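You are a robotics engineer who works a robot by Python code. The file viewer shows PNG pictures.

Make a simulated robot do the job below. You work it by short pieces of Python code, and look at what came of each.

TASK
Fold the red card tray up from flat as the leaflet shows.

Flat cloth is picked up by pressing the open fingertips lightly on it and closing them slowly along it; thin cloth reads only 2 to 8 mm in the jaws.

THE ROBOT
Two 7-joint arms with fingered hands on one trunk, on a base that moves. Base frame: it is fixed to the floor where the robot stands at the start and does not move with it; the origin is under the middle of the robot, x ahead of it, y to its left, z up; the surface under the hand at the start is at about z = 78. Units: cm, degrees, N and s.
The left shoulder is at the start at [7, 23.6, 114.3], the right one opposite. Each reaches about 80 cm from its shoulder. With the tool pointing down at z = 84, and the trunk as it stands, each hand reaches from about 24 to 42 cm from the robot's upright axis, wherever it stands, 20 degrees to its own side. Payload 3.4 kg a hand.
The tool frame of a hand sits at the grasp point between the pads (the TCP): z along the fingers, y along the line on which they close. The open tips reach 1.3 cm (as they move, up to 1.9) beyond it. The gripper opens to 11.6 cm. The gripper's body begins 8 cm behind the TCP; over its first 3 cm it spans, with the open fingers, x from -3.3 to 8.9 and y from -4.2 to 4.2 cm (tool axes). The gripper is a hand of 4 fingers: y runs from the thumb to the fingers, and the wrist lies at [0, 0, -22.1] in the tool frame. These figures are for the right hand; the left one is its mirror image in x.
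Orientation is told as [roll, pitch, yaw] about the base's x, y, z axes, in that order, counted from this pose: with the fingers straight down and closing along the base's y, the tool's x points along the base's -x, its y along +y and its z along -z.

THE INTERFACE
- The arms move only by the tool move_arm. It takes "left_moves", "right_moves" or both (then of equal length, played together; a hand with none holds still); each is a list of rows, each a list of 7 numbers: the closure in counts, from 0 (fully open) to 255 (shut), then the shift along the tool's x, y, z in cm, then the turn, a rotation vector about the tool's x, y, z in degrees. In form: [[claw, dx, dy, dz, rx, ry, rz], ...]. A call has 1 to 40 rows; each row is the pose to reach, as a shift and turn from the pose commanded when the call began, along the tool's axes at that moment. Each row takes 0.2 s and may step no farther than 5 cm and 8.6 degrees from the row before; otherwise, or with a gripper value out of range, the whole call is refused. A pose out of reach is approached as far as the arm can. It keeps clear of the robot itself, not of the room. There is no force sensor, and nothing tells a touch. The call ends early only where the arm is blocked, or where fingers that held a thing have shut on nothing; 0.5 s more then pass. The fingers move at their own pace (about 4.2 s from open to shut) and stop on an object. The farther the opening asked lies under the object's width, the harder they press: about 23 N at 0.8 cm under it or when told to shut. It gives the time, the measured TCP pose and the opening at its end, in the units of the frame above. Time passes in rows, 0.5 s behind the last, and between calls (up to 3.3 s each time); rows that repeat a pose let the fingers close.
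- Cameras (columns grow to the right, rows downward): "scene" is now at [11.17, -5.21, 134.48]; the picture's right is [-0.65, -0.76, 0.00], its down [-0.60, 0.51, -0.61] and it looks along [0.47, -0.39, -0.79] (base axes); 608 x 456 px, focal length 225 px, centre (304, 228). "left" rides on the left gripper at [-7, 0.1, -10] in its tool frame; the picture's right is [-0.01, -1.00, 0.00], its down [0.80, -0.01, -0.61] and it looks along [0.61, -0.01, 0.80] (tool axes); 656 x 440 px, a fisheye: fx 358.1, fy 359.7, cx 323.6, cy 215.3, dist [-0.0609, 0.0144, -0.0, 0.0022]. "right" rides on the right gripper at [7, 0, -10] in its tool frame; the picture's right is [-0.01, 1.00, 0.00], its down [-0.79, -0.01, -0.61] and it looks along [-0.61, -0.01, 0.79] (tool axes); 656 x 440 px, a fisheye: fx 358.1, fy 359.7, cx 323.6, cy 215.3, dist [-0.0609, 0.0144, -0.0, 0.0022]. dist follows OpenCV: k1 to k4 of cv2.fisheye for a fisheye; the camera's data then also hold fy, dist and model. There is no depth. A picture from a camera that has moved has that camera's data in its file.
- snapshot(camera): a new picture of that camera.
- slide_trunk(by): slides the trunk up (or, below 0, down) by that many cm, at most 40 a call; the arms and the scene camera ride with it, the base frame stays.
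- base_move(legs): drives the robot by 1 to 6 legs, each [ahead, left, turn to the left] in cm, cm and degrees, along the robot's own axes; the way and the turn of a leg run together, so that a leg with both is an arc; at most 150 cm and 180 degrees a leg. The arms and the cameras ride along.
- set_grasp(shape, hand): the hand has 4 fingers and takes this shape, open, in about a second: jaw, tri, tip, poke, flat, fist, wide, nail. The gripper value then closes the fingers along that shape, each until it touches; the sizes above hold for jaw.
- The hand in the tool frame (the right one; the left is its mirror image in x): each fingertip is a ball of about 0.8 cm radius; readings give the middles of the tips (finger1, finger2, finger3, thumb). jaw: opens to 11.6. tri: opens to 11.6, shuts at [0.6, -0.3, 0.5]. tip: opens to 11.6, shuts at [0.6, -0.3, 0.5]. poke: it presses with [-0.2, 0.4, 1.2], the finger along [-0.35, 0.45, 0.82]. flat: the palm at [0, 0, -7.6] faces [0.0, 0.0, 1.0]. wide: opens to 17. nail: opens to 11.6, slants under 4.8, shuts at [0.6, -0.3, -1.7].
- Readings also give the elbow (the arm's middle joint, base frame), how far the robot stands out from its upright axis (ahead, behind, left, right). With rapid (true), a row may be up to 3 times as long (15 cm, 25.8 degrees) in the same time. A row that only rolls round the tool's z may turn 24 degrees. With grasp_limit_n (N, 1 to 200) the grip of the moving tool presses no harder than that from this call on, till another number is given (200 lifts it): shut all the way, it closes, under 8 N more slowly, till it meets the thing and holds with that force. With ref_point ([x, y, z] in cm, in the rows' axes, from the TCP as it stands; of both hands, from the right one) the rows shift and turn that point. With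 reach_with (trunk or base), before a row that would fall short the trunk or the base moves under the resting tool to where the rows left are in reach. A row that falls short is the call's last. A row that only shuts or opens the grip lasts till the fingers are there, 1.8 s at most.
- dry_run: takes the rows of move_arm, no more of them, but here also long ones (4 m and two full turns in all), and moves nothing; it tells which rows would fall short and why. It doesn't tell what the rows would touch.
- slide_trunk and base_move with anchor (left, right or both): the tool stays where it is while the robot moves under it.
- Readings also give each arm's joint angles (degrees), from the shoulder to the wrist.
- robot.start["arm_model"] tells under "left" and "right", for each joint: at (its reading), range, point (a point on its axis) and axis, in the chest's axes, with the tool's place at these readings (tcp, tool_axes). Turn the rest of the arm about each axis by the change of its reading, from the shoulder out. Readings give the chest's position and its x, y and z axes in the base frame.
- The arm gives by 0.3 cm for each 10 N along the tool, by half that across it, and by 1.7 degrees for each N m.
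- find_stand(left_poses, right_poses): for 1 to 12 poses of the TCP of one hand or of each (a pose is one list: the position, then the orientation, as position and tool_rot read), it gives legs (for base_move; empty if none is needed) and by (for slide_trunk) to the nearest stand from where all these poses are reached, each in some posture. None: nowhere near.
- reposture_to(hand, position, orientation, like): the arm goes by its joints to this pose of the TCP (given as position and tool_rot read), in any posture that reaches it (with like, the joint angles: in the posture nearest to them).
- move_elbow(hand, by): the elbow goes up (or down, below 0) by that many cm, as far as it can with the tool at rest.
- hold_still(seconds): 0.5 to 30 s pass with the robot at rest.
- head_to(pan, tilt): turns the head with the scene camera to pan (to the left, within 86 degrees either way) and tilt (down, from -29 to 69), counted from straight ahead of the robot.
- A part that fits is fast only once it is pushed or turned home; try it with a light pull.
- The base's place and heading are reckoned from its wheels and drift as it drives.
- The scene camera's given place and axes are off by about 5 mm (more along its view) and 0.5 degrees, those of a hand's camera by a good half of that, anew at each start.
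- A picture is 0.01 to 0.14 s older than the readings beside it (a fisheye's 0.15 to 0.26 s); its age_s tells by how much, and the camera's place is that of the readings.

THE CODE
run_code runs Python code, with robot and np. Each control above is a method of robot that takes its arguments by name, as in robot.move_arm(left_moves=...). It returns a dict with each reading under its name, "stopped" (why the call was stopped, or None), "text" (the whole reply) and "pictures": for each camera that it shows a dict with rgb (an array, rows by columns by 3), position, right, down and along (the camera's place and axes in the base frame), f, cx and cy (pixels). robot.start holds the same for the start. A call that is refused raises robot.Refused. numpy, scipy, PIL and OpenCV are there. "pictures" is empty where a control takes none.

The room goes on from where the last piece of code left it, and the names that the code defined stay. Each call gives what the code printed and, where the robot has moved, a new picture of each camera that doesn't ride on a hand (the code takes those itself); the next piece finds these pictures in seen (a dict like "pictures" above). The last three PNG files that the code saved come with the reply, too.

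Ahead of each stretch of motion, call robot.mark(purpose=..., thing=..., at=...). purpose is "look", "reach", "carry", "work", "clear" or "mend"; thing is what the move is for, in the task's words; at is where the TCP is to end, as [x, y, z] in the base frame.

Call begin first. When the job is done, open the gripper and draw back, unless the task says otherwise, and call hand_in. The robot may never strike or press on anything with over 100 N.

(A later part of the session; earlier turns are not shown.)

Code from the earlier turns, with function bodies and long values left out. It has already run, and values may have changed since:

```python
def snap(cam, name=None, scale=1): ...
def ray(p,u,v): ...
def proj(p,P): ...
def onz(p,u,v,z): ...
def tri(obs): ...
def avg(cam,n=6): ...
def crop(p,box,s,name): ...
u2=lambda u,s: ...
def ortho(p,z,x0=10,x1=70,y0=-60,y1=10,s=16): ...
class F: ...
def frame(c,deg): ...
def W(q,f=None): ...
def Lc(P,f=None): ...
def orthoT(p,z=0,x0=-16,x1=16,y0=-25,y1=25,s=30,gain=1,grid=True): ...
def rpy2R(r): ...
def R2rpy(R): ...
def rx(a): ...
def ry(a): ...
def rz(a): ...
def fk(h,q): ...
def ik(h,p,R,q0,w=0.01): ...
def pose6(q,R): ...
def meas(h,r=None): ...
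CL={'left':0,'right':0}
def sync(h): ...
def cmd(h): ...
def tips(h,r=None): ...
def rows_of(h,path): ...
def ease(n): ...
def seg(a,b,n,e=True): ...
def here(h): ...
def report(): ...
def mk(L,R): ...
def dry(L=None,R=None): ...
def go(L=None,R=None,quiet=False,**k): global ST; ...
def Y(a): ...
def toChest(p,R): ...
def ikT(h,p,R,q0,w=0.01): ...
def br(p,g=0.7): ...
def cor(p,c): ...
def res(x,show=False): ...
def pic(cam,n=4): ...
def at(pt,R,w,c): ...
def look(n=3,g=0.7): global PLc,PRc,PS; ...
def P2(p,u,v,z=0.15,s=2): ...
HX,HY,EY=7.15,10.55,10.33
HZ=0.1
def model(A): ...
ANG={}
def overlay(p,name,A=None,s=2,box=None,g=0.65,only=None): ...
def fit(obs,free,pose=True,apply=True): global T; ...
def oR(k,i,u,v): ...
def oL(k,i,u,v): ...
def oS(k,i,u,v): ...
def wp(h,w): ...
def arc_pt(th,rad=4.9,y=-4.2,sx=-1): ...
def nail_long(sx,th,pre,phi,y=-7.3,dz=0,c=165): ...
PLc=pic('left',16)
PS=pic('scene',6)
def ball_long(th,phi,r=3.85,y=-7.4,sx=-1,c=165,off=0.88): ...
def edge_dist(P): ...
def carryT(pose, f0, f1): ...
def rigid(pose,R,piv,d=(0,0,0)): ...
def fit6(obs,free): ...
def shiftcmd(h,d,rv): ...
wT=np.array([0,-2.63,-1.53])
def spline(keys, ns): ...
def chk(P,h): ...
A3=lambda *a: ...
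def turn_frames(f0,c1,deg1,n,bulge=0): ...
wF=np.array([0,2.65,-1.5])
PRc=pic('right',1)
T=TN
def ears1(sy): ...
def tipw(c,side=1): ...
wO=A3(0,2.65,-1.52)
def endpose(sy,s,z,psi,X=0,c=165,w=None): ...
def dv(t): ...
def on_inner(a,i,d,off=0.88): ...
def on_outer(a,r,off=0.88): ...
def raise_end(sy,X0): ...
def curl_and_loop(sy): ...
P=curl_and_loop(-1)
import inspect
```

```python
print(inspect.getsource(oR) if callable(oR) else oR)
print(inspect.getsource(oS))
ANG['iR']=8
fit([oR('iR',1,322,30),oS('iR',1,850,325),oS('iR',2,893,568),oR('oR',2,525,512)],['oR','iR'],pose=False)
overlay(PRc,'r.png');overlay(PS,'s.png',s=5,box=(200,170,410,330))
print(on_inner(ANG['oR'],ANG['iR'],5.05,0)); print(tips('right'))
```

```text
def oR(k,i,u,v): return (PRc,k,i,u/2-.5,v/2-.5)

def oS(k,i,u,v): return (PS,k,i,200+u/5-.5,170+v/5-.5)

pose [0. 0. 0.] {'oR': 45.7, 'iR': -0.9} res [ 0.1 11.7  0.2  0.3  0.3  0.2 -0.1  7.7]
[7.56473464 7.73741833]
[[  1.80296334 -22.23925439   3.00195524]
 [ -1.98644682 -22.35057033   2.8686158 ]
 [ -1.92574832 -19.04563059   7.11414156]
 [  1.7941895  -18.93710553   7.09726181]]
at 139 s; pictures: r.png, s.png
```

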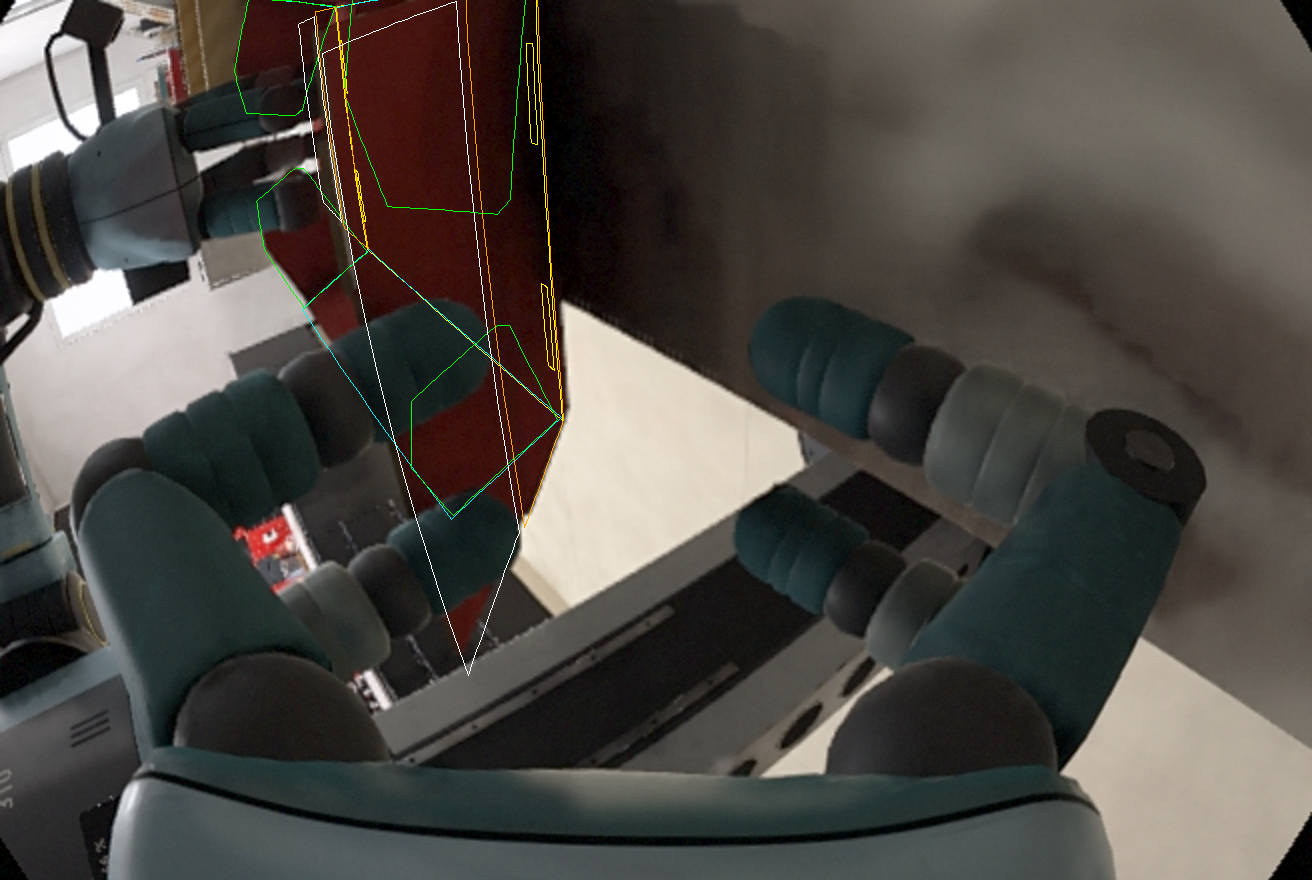

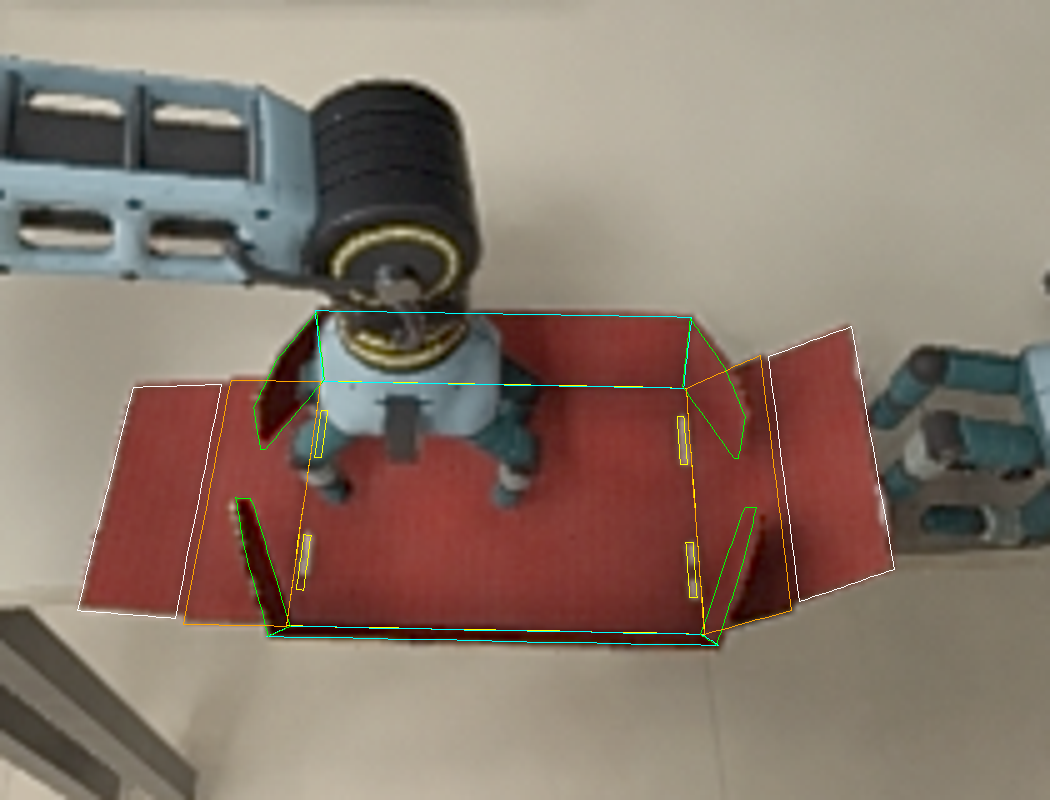

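```python
def roll1(sy,pr=False):
    P=[]
    for a,i,d,psi in[(49,4,4.1,52),(54,8,4.1,52),(60,13,4.1,52),(66,19,4.1,52),(72,26,4.05,52),(77,34,4.0,52),(81,43,3.9,52),(84,53,3.8,50),(87,63,3.7,46),(88,75,3.6,39),(88,87,3.55,32),(88,98,3.5,26),(88,109,3.5,21),(88,120,3.6,17)]:
        s,z=on_inner(a,i,d); P.append(endpose(sy,s,z,psi,w=wT))
        if pr: print(a,i,'I',round(s,2),round(z,2),'O',round(s+5.3*np.cos(np.radians(psi)),2),round(z-5.3*np.sin(np.radians(psi)),2))
    return P
P=roll1(-1,True); chk(P,'right'); dry(None,P)
```

```text
49 4 I 6.9 7.16 O 10.16 2.98
54 8 I 6.02 7.94 O 9.29 3.76
60 13 I 4.84 8.73 O 8.1 4.55
66 19 I 3.47 9.34 O 6.74 5.17
72 26 I 1.96 9.68 O 5.22 5.5
77 34 I 0.52 9.72 O 3.79 5.54
81 43 I -0.75 9.45 O 2.52 5.27
84 53 I -1.81 8.98 O 1.6 4.91
87 63 I -2.73 8.34 O 0.95 4.53
88 75 I -3.29 7.6 O 0.82 4.26
88 87 I -3.61 6.86 O 0.89 4.05
88 98 I -3.76 6.15 O 1.01 3.82
88 109 I -3.82 5.42 O 1.13 3.52
88 120 I -3.83 4.65 O 1.23 3.1
right 14 max step 1.56 7.0
every row is in reach
right fingertips at the last pose, as now bent (base frame): [[29.8, -35.4, 81.2], [26.2, -34.1, 81.1], [28.2, -29.4, 82.7], [31.7, -30.8, 82.6]]
at 139 s; pictures: scene
```

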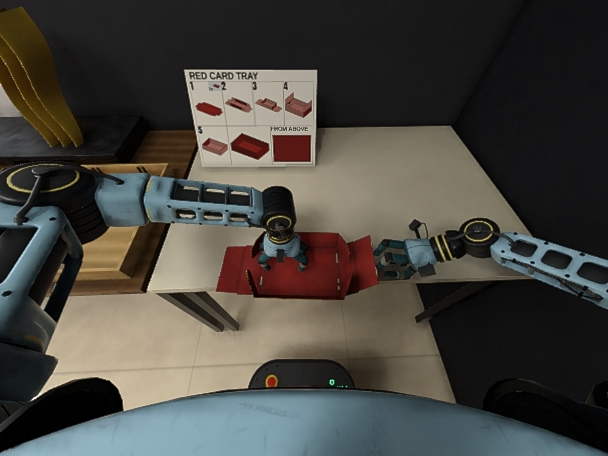

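```python
robot.mark(purpose='work',thing='right inner end wall of the red card tray',at=[float(x) for x in W(P[-1][0])])
go(None,P); look(2)
ANG.update(oR=88,iR=120,enR=88,efR=88)
```

```text
left at [1.72 4.33 1.47] err [ 0.11 -0.14  0.67] rot err [ 0.1 -0.5 -0.1] gap 7.48 q [84.6, 25.7, -106.9, 104.5, -100.4, 72.7, -9.9]
   tips tool [[-1.89, 4.37, 0.51], [1.92, 4.4, 0.46], [1.93, -4.42, 0.53], [-1.9, -4.44, 0.51]] 
   tips tray [[3.61, 8.7, 0.98], [-0.2, 8.73, 1.0], [-0.21, -0.09, 0.92], [3.62, -0.11, 0.97]]
right at [ 0.02 -8.78  2.78] err [0.02 0.   0.36] rot err [ 0.6 -0.5 -0. ] gap 3.91 q [75.7, 48.5, -98.2, 118.8, -102.8, 61.4, -17.9]
   tips tool [[1.86, 2.62, -1.6], [-1.93, 2.78, -1.61], [-1.85, -2.6, -1.61], [1.9, -2.6, -1.66]] 
   tips tray [[1.88, -11.76, 3.53], [-1.91, -11.92, 3.46], [-1.85, -6.79, 5.08], [1.9, -6.81, 5.16]]
clock 142.3 stopped None trunk [-64.9, 29.1]
at 144 s; pictures: scene, r.png, l.png, s.png
```

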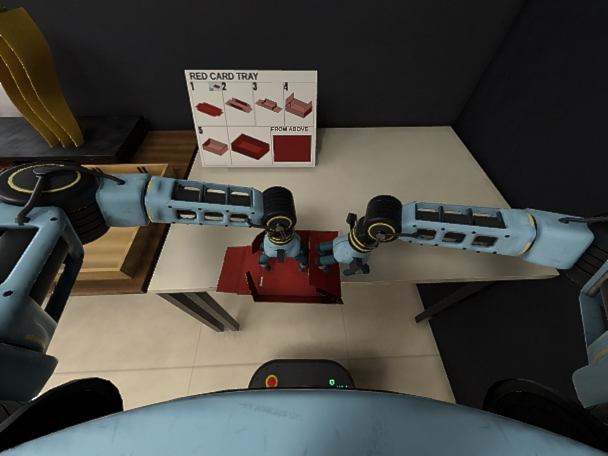

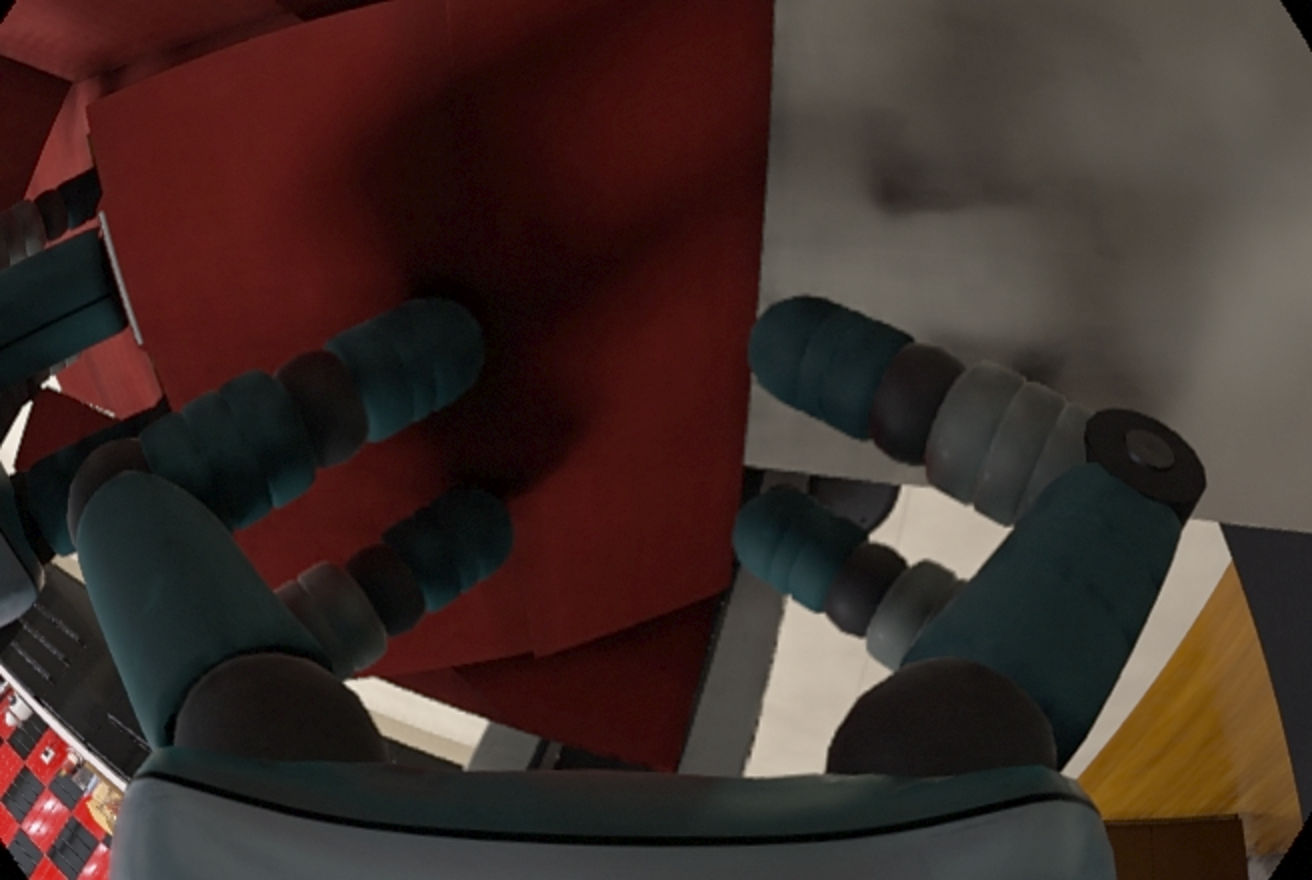

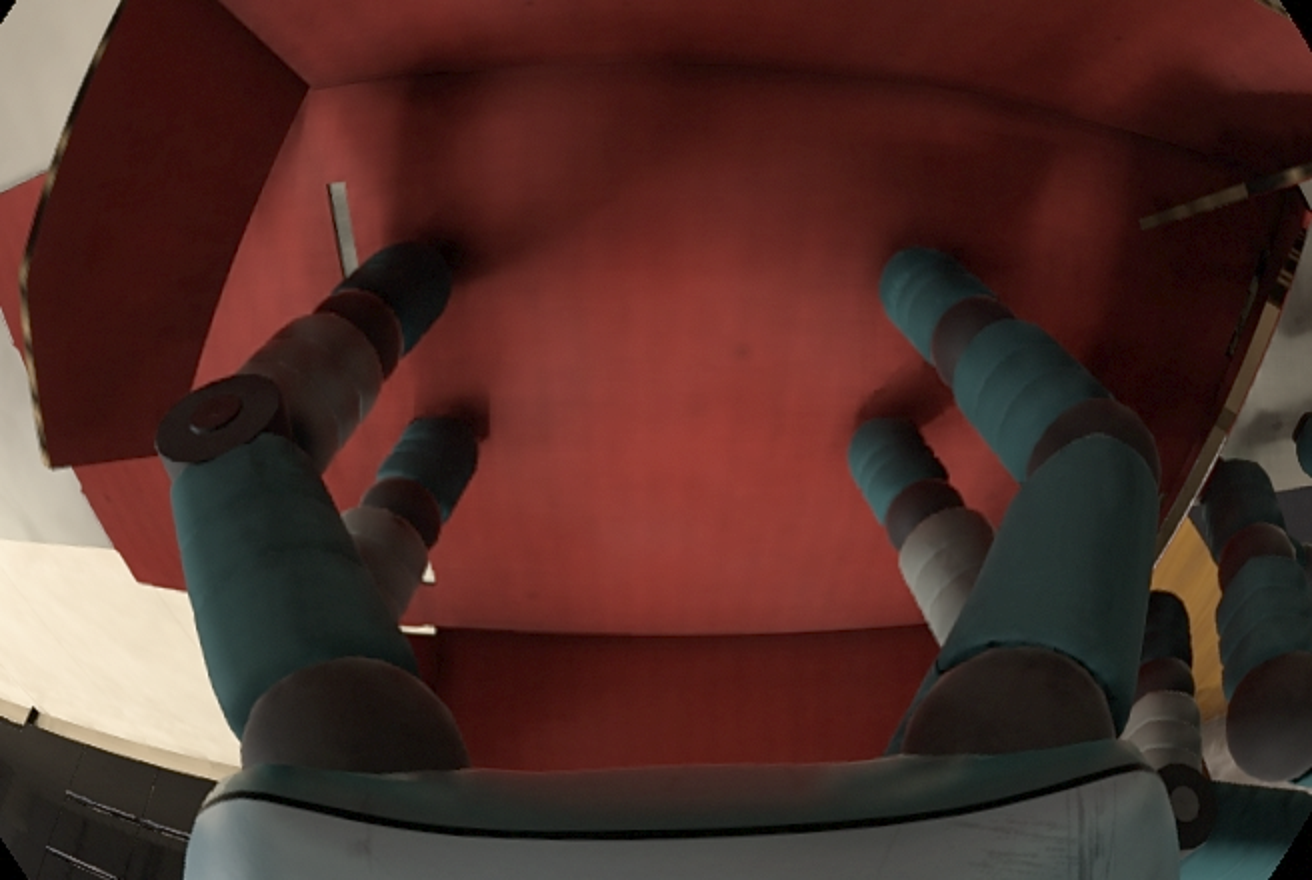

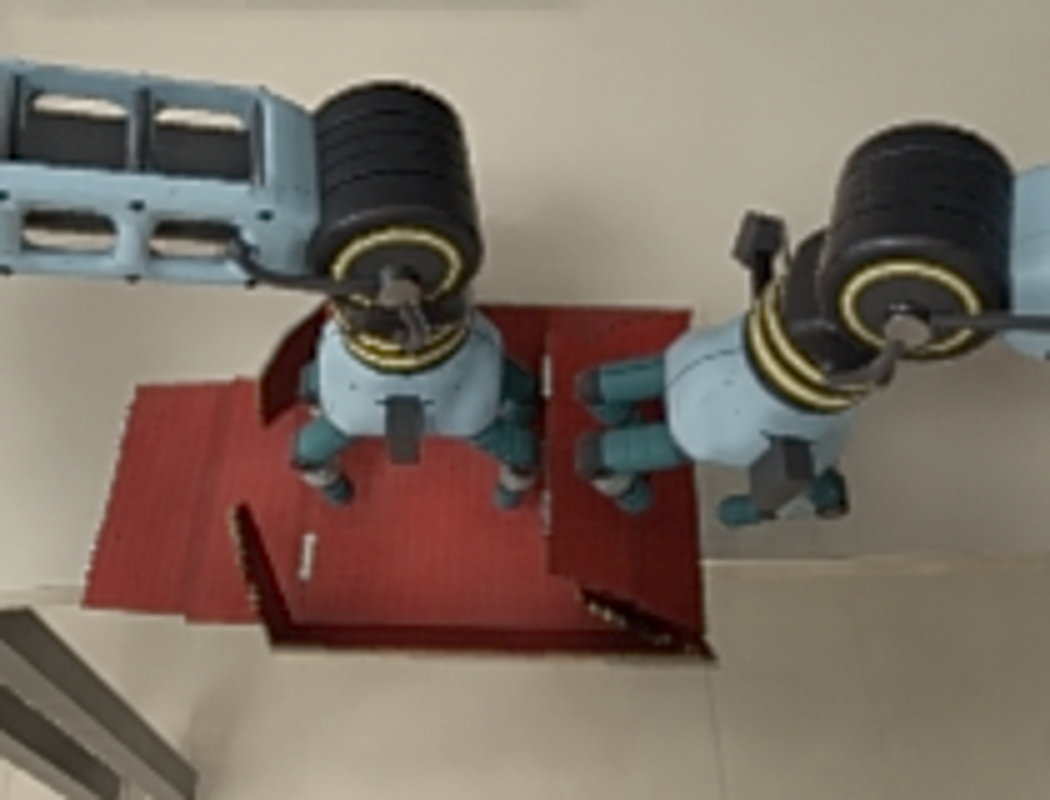

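```python
ANG.update(oR=130,iR=15,enR=150,efR=150,wn=58,wf=60)
fit([oR('iR',1,88,107),oS('iR',1,548,315),oS('iR',2,550,572),oR('oR',2,535,657),oL('iR',1,1310,205),oS('wn',2,717,660),oS('wn',1,275,647),oS('wf',2,692,310),oL('efR',3,1143,222)],['oR','iR','wn','wf','efR'],pose=False)
overlay(PRc,'r.png');overlay(PLc,'l.png');overlay(PS,'s.png',s=5,box=(200,170,410,330))
```

```text
pose [0. 0. 0.] {'oR': 140.0, 'iR': -0.5, 'wn': 60.3, 'wf': 97.2, 'efR': 175.4} res [ -6.6   9.1  -0.1   2.9  -0.8  -0.6   1.8  -0.4 -11.3  54.    0.5  -0.4
  -1.4   0.4   0.9   8.4  17.1   0.3]
at 144 s; pictures: r.png, l.png, s.png
```

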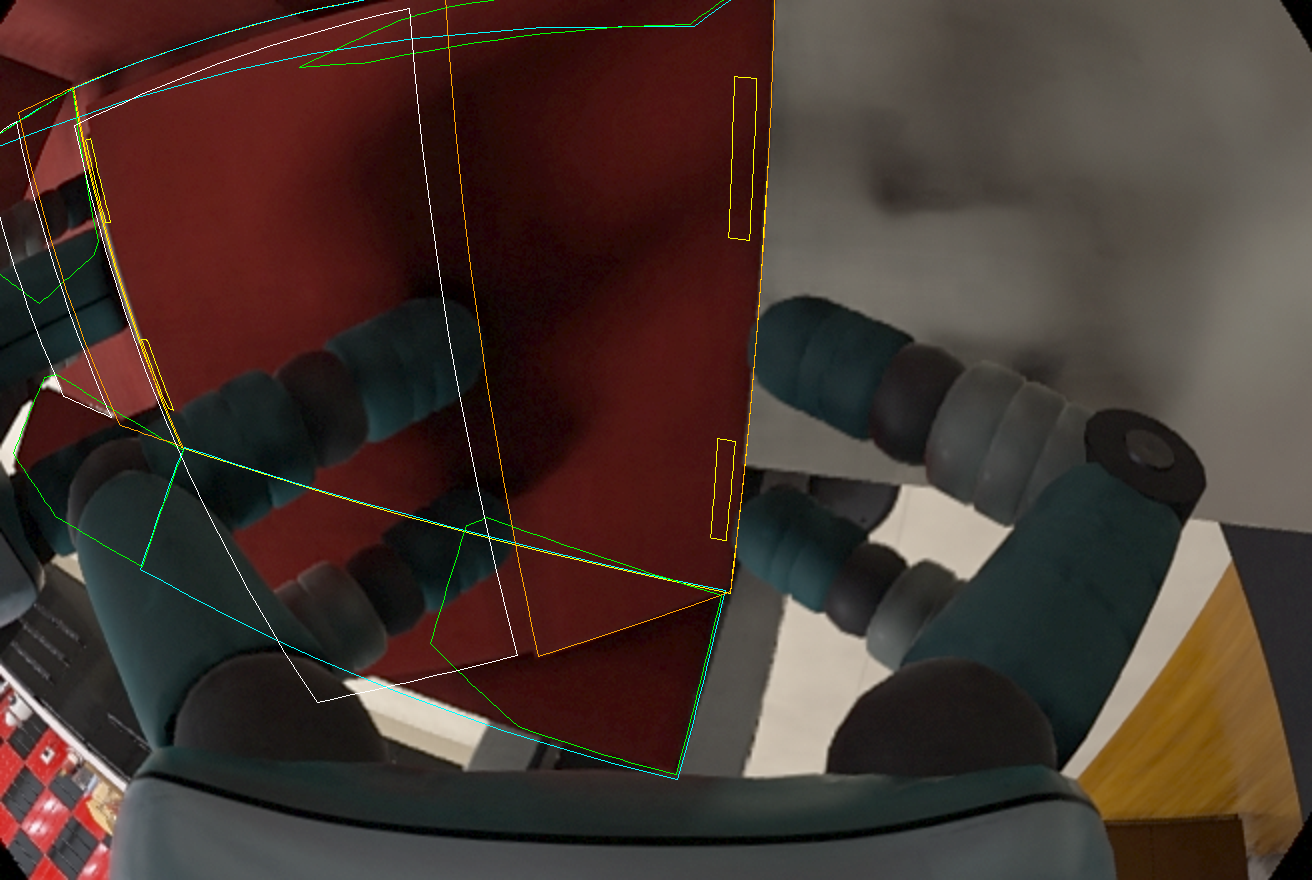

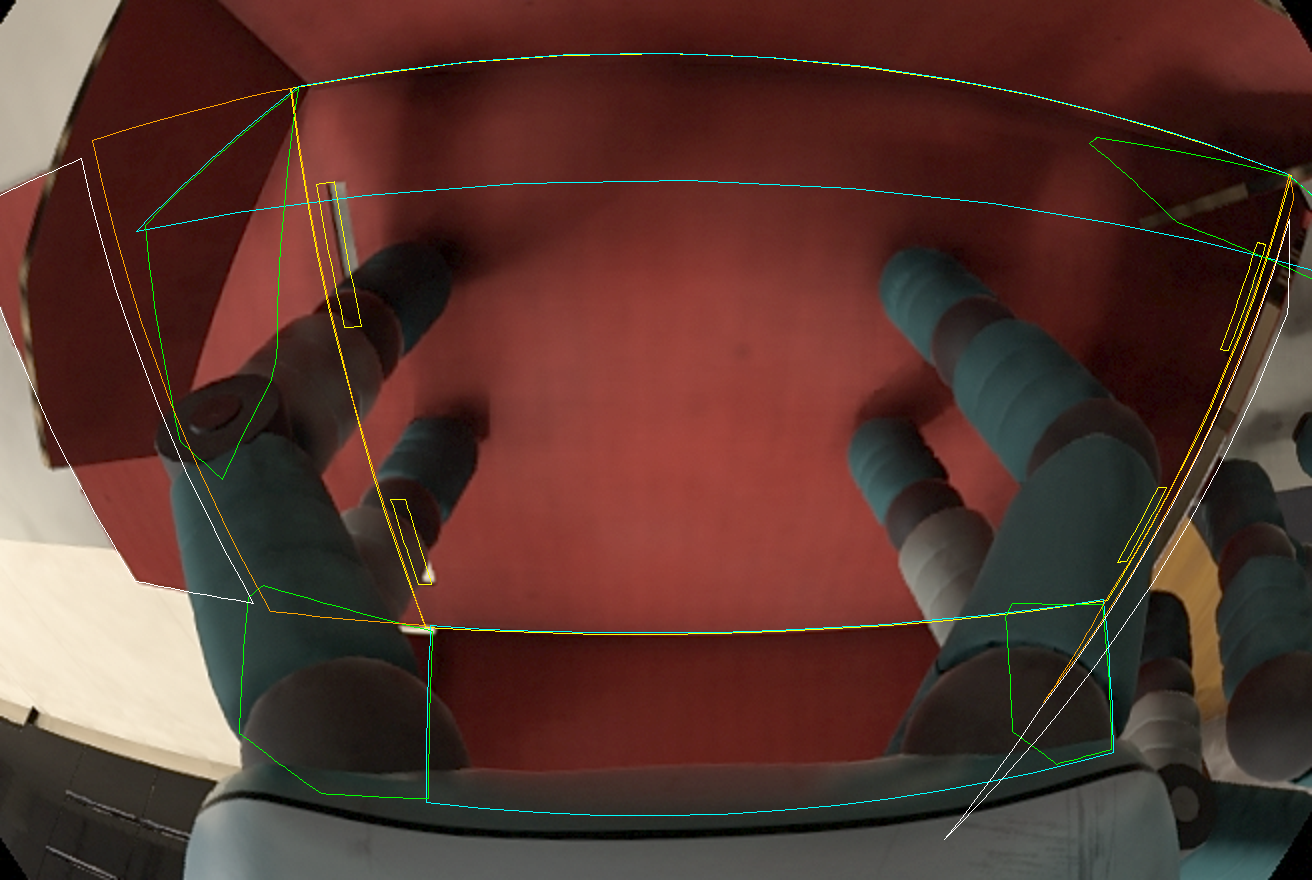

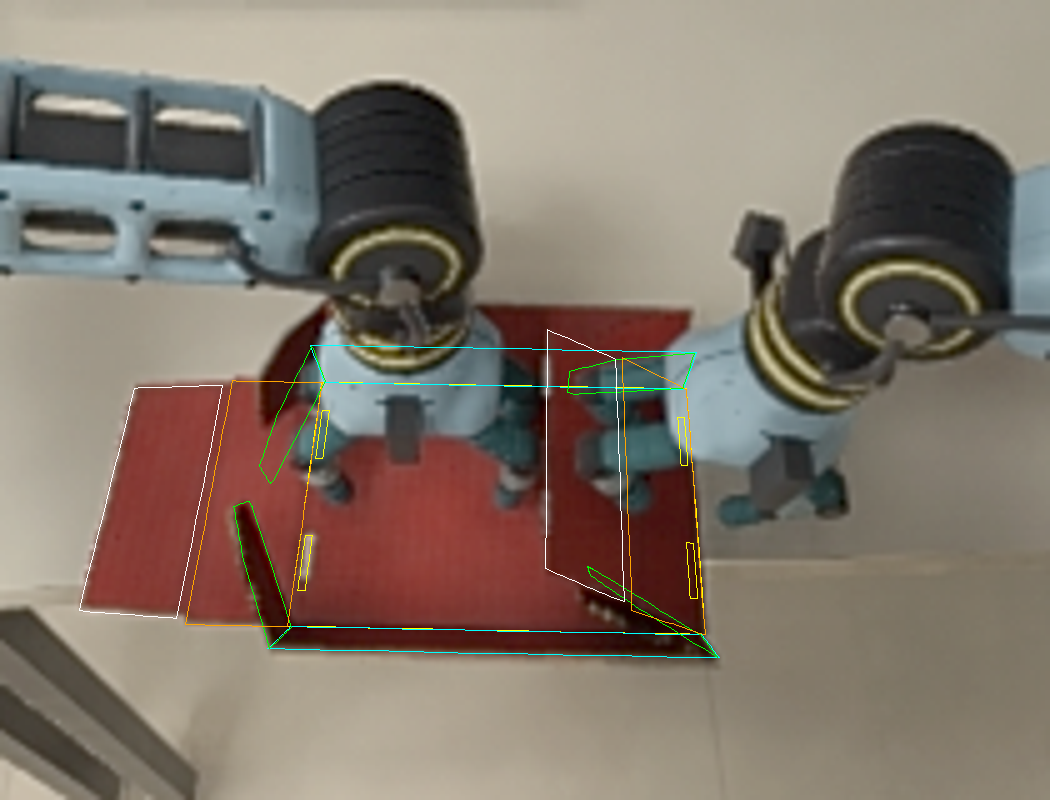

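```python
ANG.update(wf=62,efR=150,wn=60)
am=robot.start['arm_model']
print([j['range'] for j in am['right']['joints']] if 'joints' in am['right'] else am['right'])
Pa=[endpose(-1,s,z,psi,w=wT) for s,z,psi in[(-3.5,5.4,17),(-2.7,6.7,17),(-1.6,8.1,16),(-0.4,9.6,14),(0.6,11.1,11),(1.0,12.6,8)]]
k0=Pa[-1]
Pb=spline([k0,(A3(0,-12.5,11.6),Y(155),165),(A3(0.3,-8.8,10.6),Y(113),165),(A3(0.6,-6.5,7.6),Y(90),165)],[4,6,5])
chk(Pa+Pb,'right'); dry(None,Pa+Pb)
for p in Pa+Pb: print(np.round(p[0],1),end=' ')
print(Y(90))
```

```text
{'at': [20.94, 140.39, -31.23, 115.86, -47.22, 71.4, 85.24], 'range': [[-66.0, 170.0], [-23.0, 147.0], [-147.0, 147.0], [2.0, 144.0], [-164.0, 164.0], [-115.0, 115.0], [-172.0, 172.0]], 'point': [[6.76, -16.72, 0.05], [6.76, -23.41, 0.06], [4.49, -28.63, 5.97], [1.81, -41.96, 19.76], [11.43, -44.9, 18.56], [30.95, -46.59, 12.07], [30.97, -46.61, 6.57]], 'axis': [[0.0, -1.0, 0.0017], [-0.9332, -0.0006, -0.3594], [-0.2769, -0.6363, 0.72], [0.288, 0.66, 0.6939], [0.9457, -0.0819, -0.3146], [0.0849, 0.9964, -0.0041], [0.0043, -0.0045, -1.0]], 'slides': [False, False, False, False, False, False, False], 'tcp': [31.04, -46.69, -10.08], 'tool_axes': [[-1.0, 0.0019, -0.0043], [0.0019, 1.0, -0.0045], [0.0043, -0.0045, -1.0]]}
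right 21 max step 2.03 7.7
every row is in reach
right fingertips at the last pose, as now bent (base frame): [[27.4, -30.8, 87.2], [28.8, -27.3, 87.2], [33.8, -29.3, 87.1], [32.3, -32.8, 87.1]]
[-0.  -9.1  3.2] [-0.  -9.9  4.5] [ -0.  -11.1   5.9] [ -0.  -12.3   7.5] [ -0.  -13.4   9.1] [ -0.  -13.9  10.7] [ -0.  -13.7  10.9] [ -0.  -13.4  11.2] [ -0.  -12.9  11.5] [  0.  -12.5  11.6] [  0.  -12.   11.6] [  0.1 -11.4  11.5] [  0.1 -10.7  11.3] [  0.2 -10.   11.1] [ 0.2 -9.4 10.9] [ 0.3 -8.8 10.6] [ 0.4 -8.2 10.1] [ 0.4 -7.6  9.4] [ 0.5 -7.1  8.5] [ 0.6 -6.7  7.9] [ 0.6 -6.5  7.6] [[-2.22044605e-16 -1.00000000e+00  0.00000000e+00]
 [-1.00000000e+00  2.22044605e-16  0.00000000e+00]
 [ 0.00000000e+00  0.00000000e+00 -1.00000000e+00]]
at 144 s; pictures: scene
```

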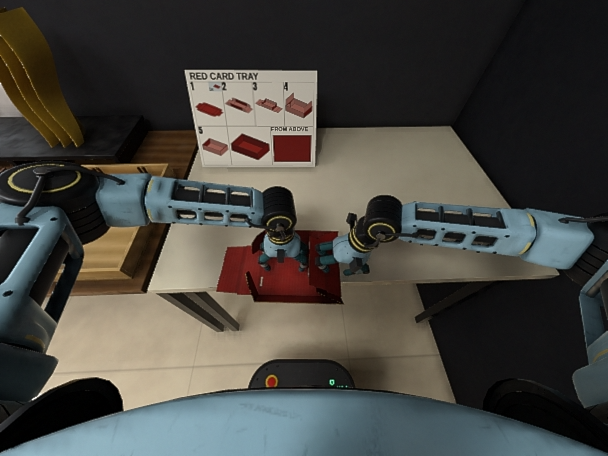

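```python
Pb=spline([k0,(A3(0,-12.5,11.6),Y(155),165),(A3(0.4,-9.3,11.6),Y(113),165),(A3(0.8,-7.2,11.2),Y(90),165)],[4,6,4])
chk(Pa+Pb,'right')
robot.mark(purpose='mend',thing='right end wall of the red card tray, tipped too far in',at=[float(x) for x in W(Pb[-1][0])])
go(None,Pa+Pb)
robot.mark(purpose='reach',thing='long walls of the red card tray',at=[float(x) for x in W([0,-6.5,3.2])])
ST=robot.set_grasp(shape='wide',hand='right'); CL['right']=0; report(); look(2)
```

```text
right 20 max step 2.03 7.7
left at [1.72 4.35 1.47] err [ 0.11 -0.13  0.67] rot err [ 0.1 -0.5 -0.1] gap 7.49 q [84.7, 25.7, -106.8, 104.8, -100.3, 72.8, -9.7]
   tips tool [[-1.89, 4.37, 0.51], [1.92, 4.4, 0.46], [1.93, -4.42, 0.53], [-1.9, -4.44, 0.51]] 
   tips tray [[3.62, 8.72, 0.98], [-0.19, 8.75, 1.0], [-0.2, -0.07, 0.92], [3.63, -0.09, 0.97]]
right at [ 0.76 -7.   11.15] err [-0.04  0.2  -0.05] rot err [-0.2 -0.2  0.1] gap 4.03 q [88.5, 32.6, -93.8, 114.2, -93.3, 86.5, 82.7]
   tips tool [[1.86, 2.62, -1.6], [-1.93, 2.78, -1.61], [-1.85, -2.6, -1.61], [1.9, -2.6, -1.66]] 
   tips tray [[-1.86, -8.86, 12.75], [-2.03, -5.07, 12.74], [3.35, -5.15, 12.76], [3.36, -8.9, 12.83]]
clock 148.2 stopped None trunk [-64.9, 29.1]
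left at [1.72 4.35 1.47] err [ 0.11 -0.13  0.67] rot err [ 0.1 -0.5 -0.1] gap 7.49 q [84.7, 25.7, -106.8, 104.8, -100.3, 72.8, -9.7]
   tips tool [[-1.89, 4.37, 0.51], [1.92, 4.4, 0.46], [1.93, -4.42, 0.53], [-1.9, -4.44, 0.51]] 
   tips tray [[3.62, 8.72, 0.98], [-0.19, 8.75, 1.0], [-0.2, -0.07, 0.92], [3.63, -0.09, 0.97]]
right at [ 0.76 -6.98 11.15] err [-0.04  0.22 -0.05] rot err [-0.2 -0.2  0.3] gap 16.65 q [88.5, 32.6, -93.8, 114.2, -93.3, 86.5, 82.7]
   tips tool [[1.92, 8.75, -0.9], [-1.93, 9.09, -1.12], [-1.92, -9.13, -1.09], [1.92, -9.24, -1.1]] 
   tips tray [[-7.98, -8.94, 12.03], [-8.34, -5.09, 12.23], [9.88, -5.01, 12.27], [10.01, -8.85, 12.29]]
clock 149.1 stopped None trunk [-64.9, 29.1]
at 149 s; pictures: scene, r.png, l.png, s.png
```

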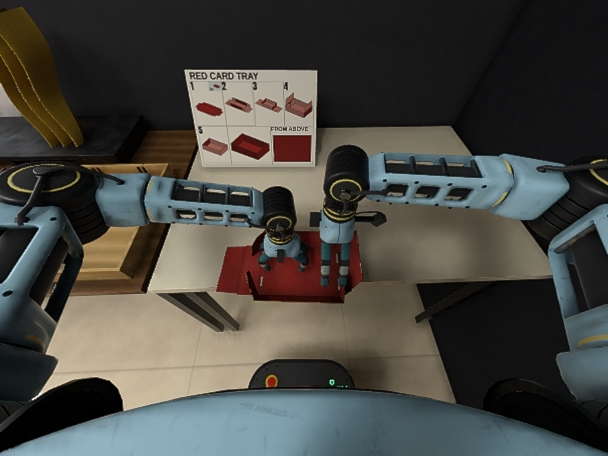

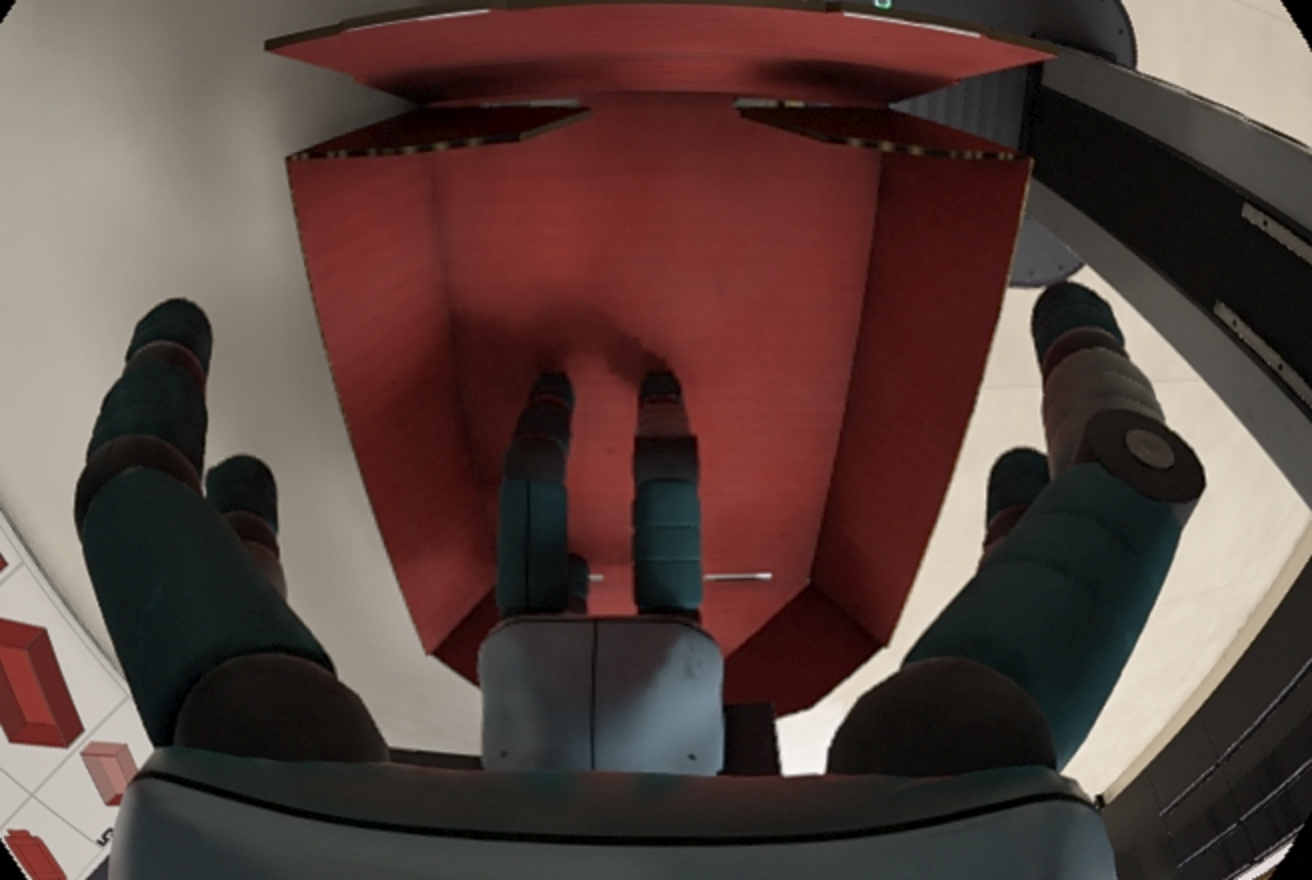

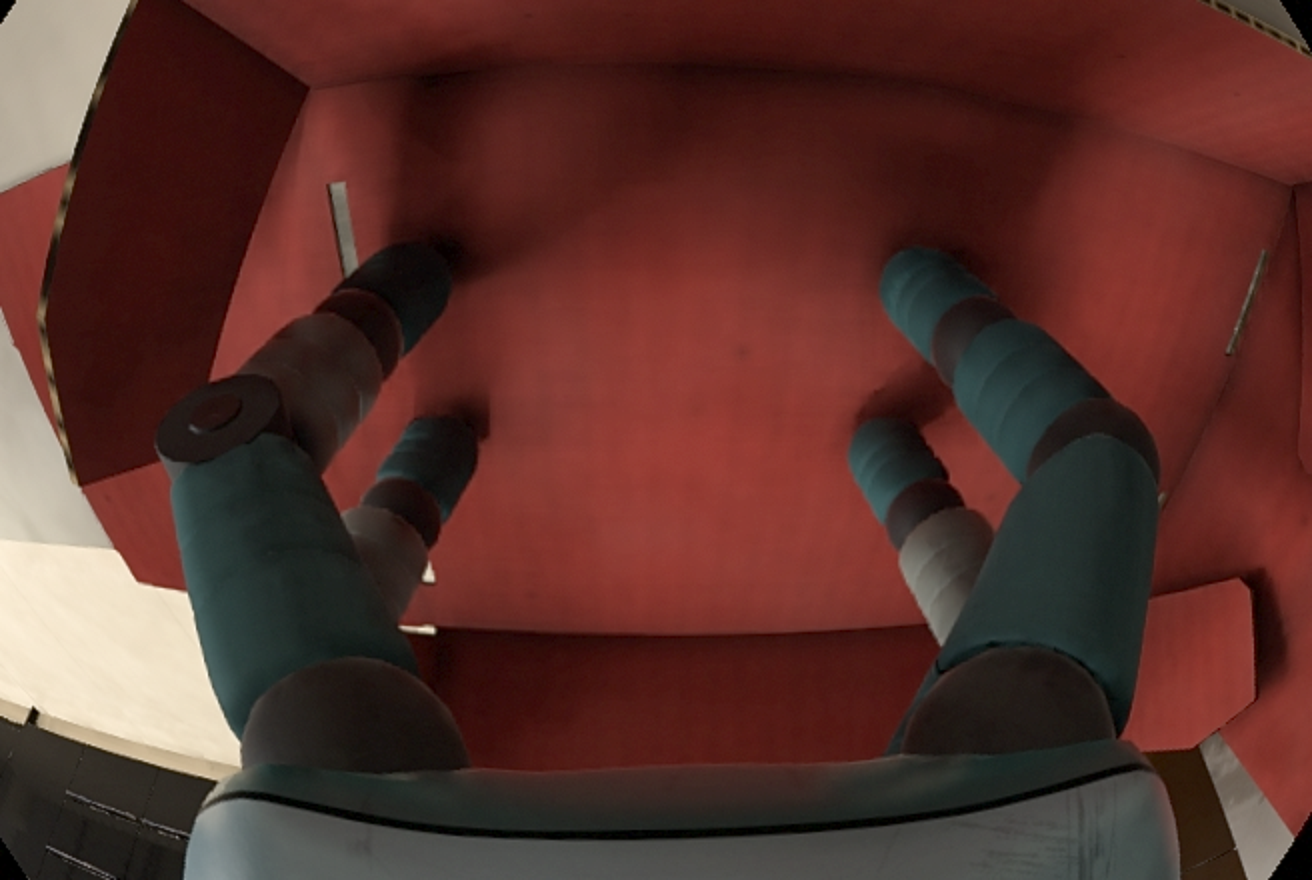

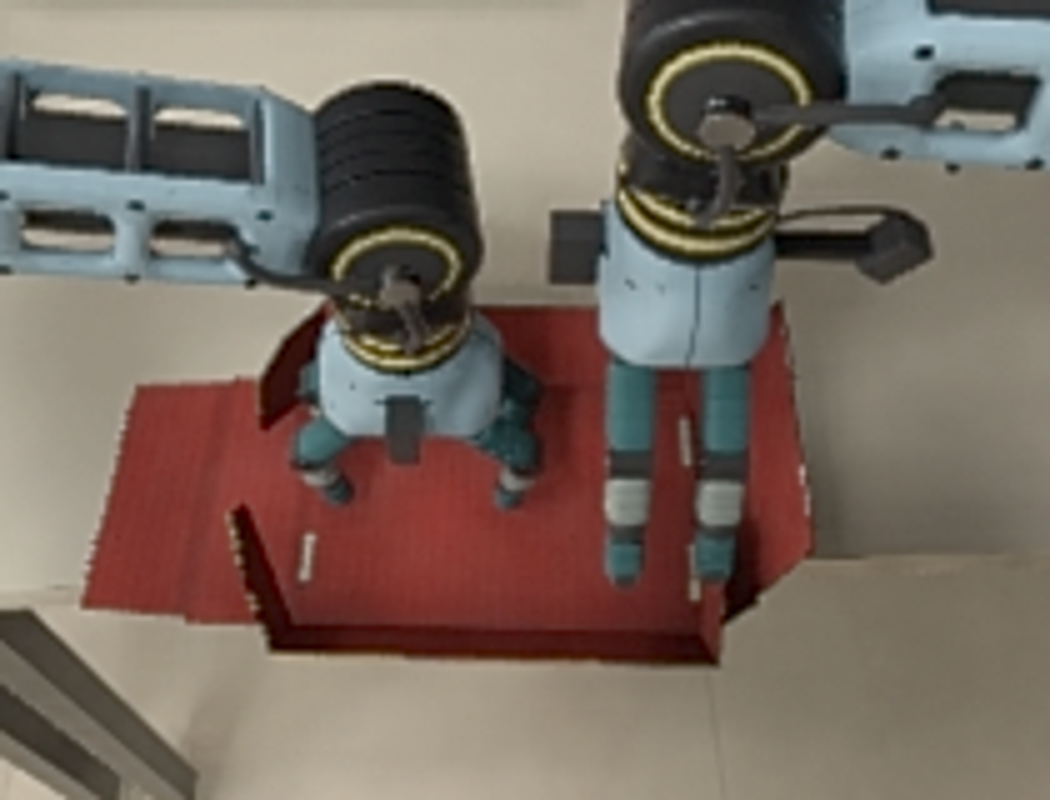

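```python
r=robot.snapshot(camera='right'); print(r.get('right_fingertips'), r['text'][:600])
ANG.update(oR=70,iR=0,enR=75,efR=75)
fit([oR('iR',1,268,50),oR('iR',2,1052,57),oR('oR',1,352,77),oR('oR',2,958,82),oR('wf',2,288,160),oR('wn',2,1030,160),oR('wf',1,426,654),oR('wn',1,888,645),oR('floor',3,810,583),oR('efR',3,592,110),oR('enR',3,740,111),
     oS('iR',1,778,302),oS('iR',2,812,552),oS('wn',2,718,663),oS('wn',1,272,651),oL('floor',1,1293,186),oL('sfR','c',1247,302),oR('snL','c',738,576)],['oR','iR','wn','wf','efR','enR'],pose=True,apply=False)
fit([oR('iR',1,268,50),oR('iR',2,1052,57),oR('oR',1,352,77),oR('oR',2,958,82),oR('wf',2,288,160),oR('wn',2,1030,160),oR('wf',1,426,654),oR('wn',1,888,645),oR('floor',3,810,583),oR('efR',3,592,110),oR('enR',3,740,111),
     oS('iR',1,778,302),oS('iR',2,812,552),oS('wn',2,718,663),oS('wn',1,272,651),oL('floor',1,1293,186),oL('sfR','c',1247,302),oR('snL','c',738,576)],['oR','iR','wn','wf','efR','enR'],pose=False)
overlay(PRc,'r.png');overlay(PS,'s.png',s=5,box=(200,170,410,330))
M=model(ANG); print(M['wn'],M['wf'],M['iR'])
# grey plate
print(Lc(P2(PS,200+550/5,170+283/5,78+24)),Lc(P2(PS,200+550/5,170+212/5,78+27)))
```

```text
None taken
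pose [ 0.06 -0.08 -0.35] {'oR': 71.6, 'iR': 3.7, 'wn': 64.1, 'wf': 70.2, 'efR': 84.4, 'enR': 83.1} res [ -2.2  -0.4   6.4   0.2   2.1   0.3   2.6  -0.4   8.7  -2.8  -3.6  -1.2
   8.7   5.2  -5.6   5.9   0.2  -0.3 -11.2   0.1  24.3   0.2  -0.1  -0.9
  -0.5  -1.2   0.4  -2.4  -0.7  -2.3   0.3  -4.4  -0.6  -1.6   0.5   1.2]
pose [0. 0. 0.] {'oR': 70.6, 'iR': 4.8, 'wn': 64.3, 'wf': 70.7, 'efR': 83.7, 'enR': 82.7} res [ -2.4   0.7   5.6  -1.2   2.1   0.9   2.1  -1.5   9.6  -0.4  -3.9  -0.9
  10.9   6.3  -4.5   6.    1.4  -0.2 -10.4   0.1  23.7   0.2  -0.3  -0.9
  -0.4  -1.2   0.4  -2.5  -0.8  -1.9  -1.   -5.1  -1.7  -1.9   1.7   1.6]
[[ -7.15        10.4          0.1       ]
 [ -9.36153483  10.4          4.69555369]
 [ -9.36153483 -10.4          4.69555369]
 [ -7.15       -10.4          0.1       ]] [[  7.15        10.4          0.1       ]
 [  8.83683453  10.4          4.91296055]
 [  8.83683453 -10.4          4.91296055]
 [  7.15       -10.4          0.1       ]] [[  6.85       -12.42328511   5.48295903]
 [  6.55       -13.69637835  10.36985309]
 [ -6.55       -13.69637835  10.36985309]
 [ -6.85       -12.42328511   5.48295903]]
[-118.44958443  -88.15707687   24.        ] [-126.51209183  -98.14864204   27.        ]
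at 149 s; pictures: r.png, s.png
```

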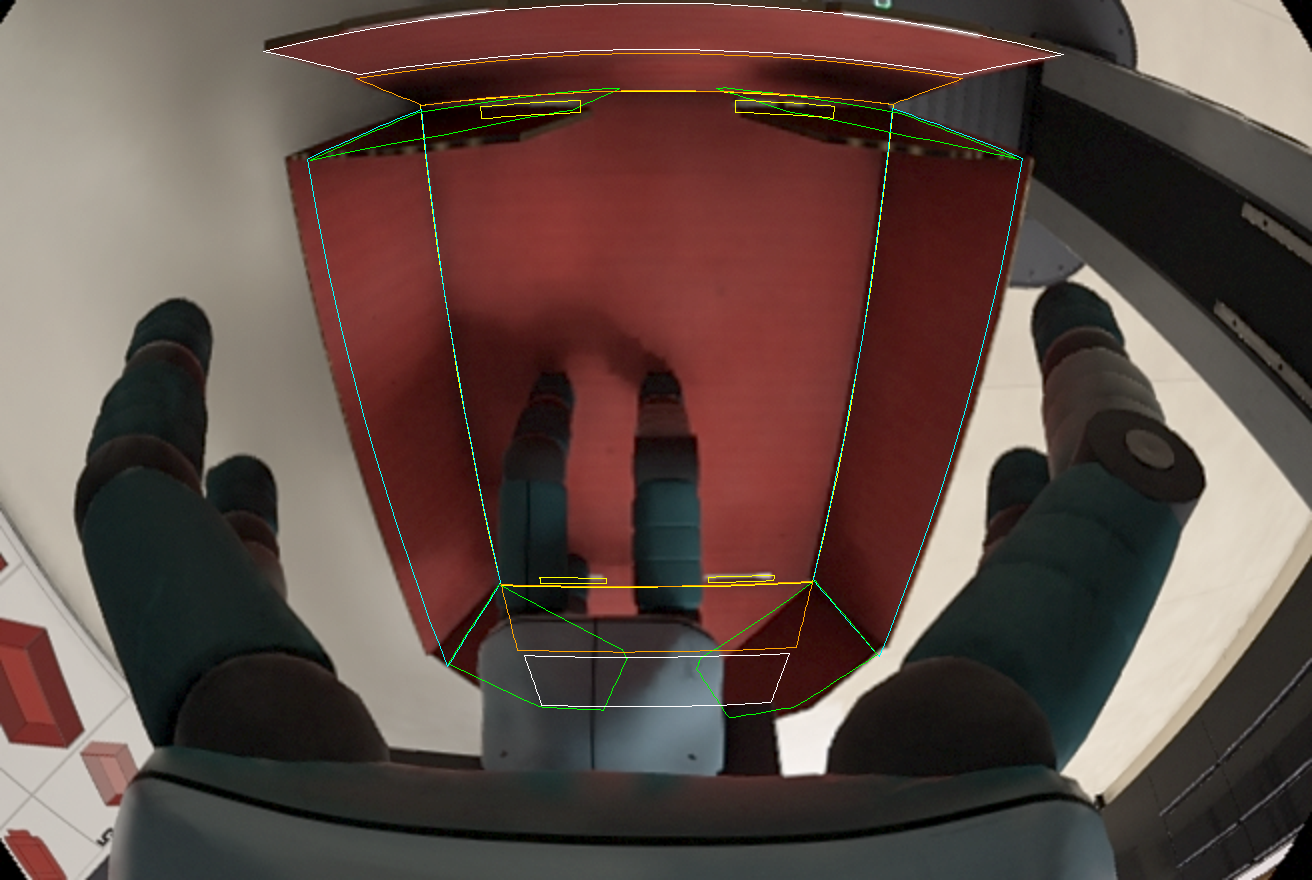

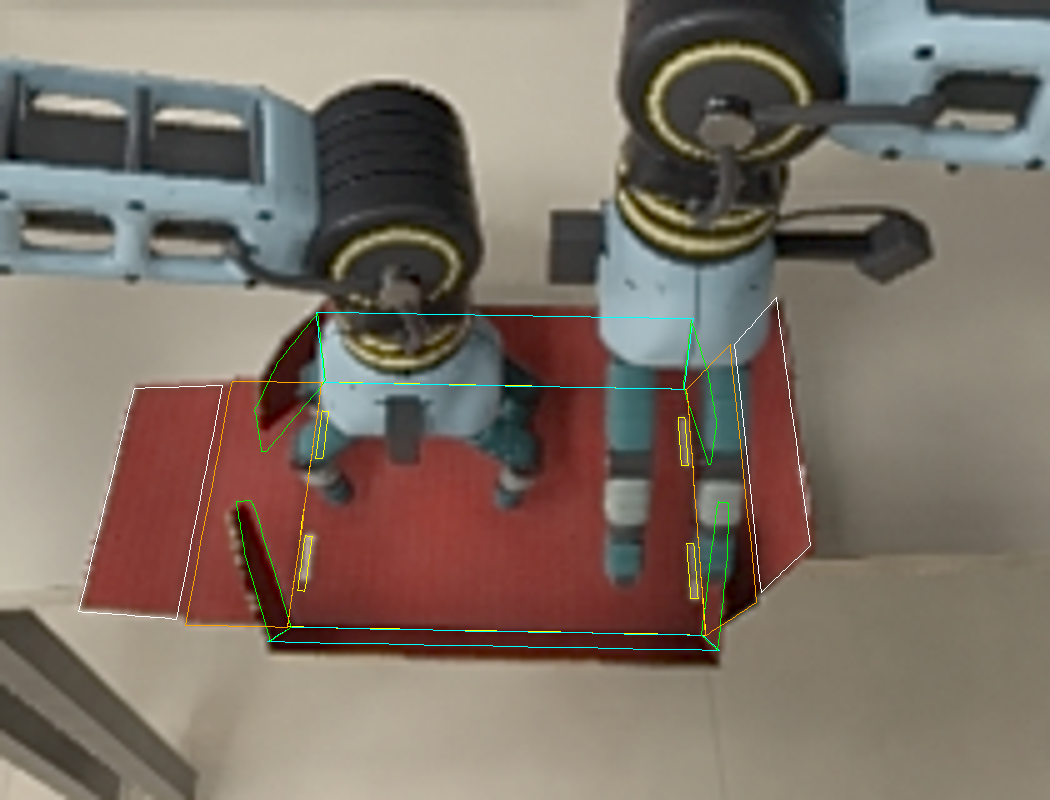

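```python
ANG.update(wn=57,wf=60)
fit([oR('wf',2,288,160),oR('wn',2,1030,160),oR('wf',1,426,654),oR('wn',1,888,645),oR('efR',3,592,110),oR('enR',3,740,111),oR('efR',4,520,138),oR('enR',4,830,139),
     oS('wn',2,718,663),oS('wn',1,272,651),oS('wf',(1,2),560,308),oL('efL',3,75,484),oL('efL',4,42,315),oS('enL',3,232,510)],['wn','wf','efR','enR','efL','enL'],pose=False)
overlay(PRc,'r.png');overlay(PS,'s.png',s=5,box=(200,170,410,330))
M=model(ANG); print(M['wn'],M['wf'])
def onplane(p,u,v,axis,val):
    o=Lc(p['position']); d=T.R.T@ray(p,u,v); return o+d*(val-o[axis])/d[axis]
p,R=meas('right')
for nm,uv in dict(tipT=(172,338),dipT=(162,385),pipT=(140,495),mcpT=(280,750),tipF=(1072,325),dipF=(1088,370),pipF=(1130,465),mcpF=(940,765)).items():
    q=onplane(PRc,uv[0]/2,uv[1]/2,1,p[1]-1.9); print(nm,(R.T@(q-p)).round(2))
for uv in[(550,283),(550,212),(600,283)]:
    q=onplane(PS,200+uv[0]/5,170+uv[1]/5,0,p[0]+(-.8 if uv[1]>250 else .8)); print('plate',(R.T@(q-p)).round(2))
for uv in[(885,283),(932,250),(860,260)]:
    q=onplane(PS,200+uv[0]/5,170+uv[1]/5,0,p[0]-1.); print('cam',(R.T@(q-p)).round(2))
```

```text
pose [0. 0. 0.] {'wn': 73.3, 'wf': 68.3, 'efR': 83.6, 'enR': 84.8, 'efL': 62.2, 'enL': 64.1} res [  6.9  -0.2 -13.3  -1.2   8.8   5.4 -12.    9.4 -16.1   1.    0.5   1.
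 -42.7  -1.   17.1  -1.9   0.3  -6.1  -0.6  -5.5  -1.3   0.3  -3.9  -0.
  16.9  -0.5  -2.7]
[[ -7.15        10.4          0.1       ]
 [ -8.61962219  10.4          4.98366774]
 [ -8.61962219 -10.4          4.98366774]
 [ -7.15       -10.4          0.1       ]] [[  7.15        10.4          0.1       ]
 [  9.03399813  10.4          4.83925638]
 [  9.03399813 -10.4          4.83925638]
 [  7.15       -10.4          0.1       ]]
tipT [ 1.94 -8.65 -0.02]
dipT [ 1.94 -7.79 -1.67]
pipT [ 1.95 -6.46 -4.39]
mcpT [ 1.94 -2.86 -7.61]
tipF [1.86 8.23 0.  ]
dipF [ 1.87  7.66 -1.55]
pipF [ 1.88  7.02 -3.96]
mcpF [ 1.91  2.78 -7.69]
plate [-4.7   0.75 -9.16]
plate [ -4.75  -0.86 -11.61]
plate [-2.73  0.75 -9.21]
cam [ 8.27  1.01 -9.8 ]
cam [  9.44   1.   -11.95]
cam [  6.94   0.99 -11.26]
at 149 s; pictures: r.png, s.png
```

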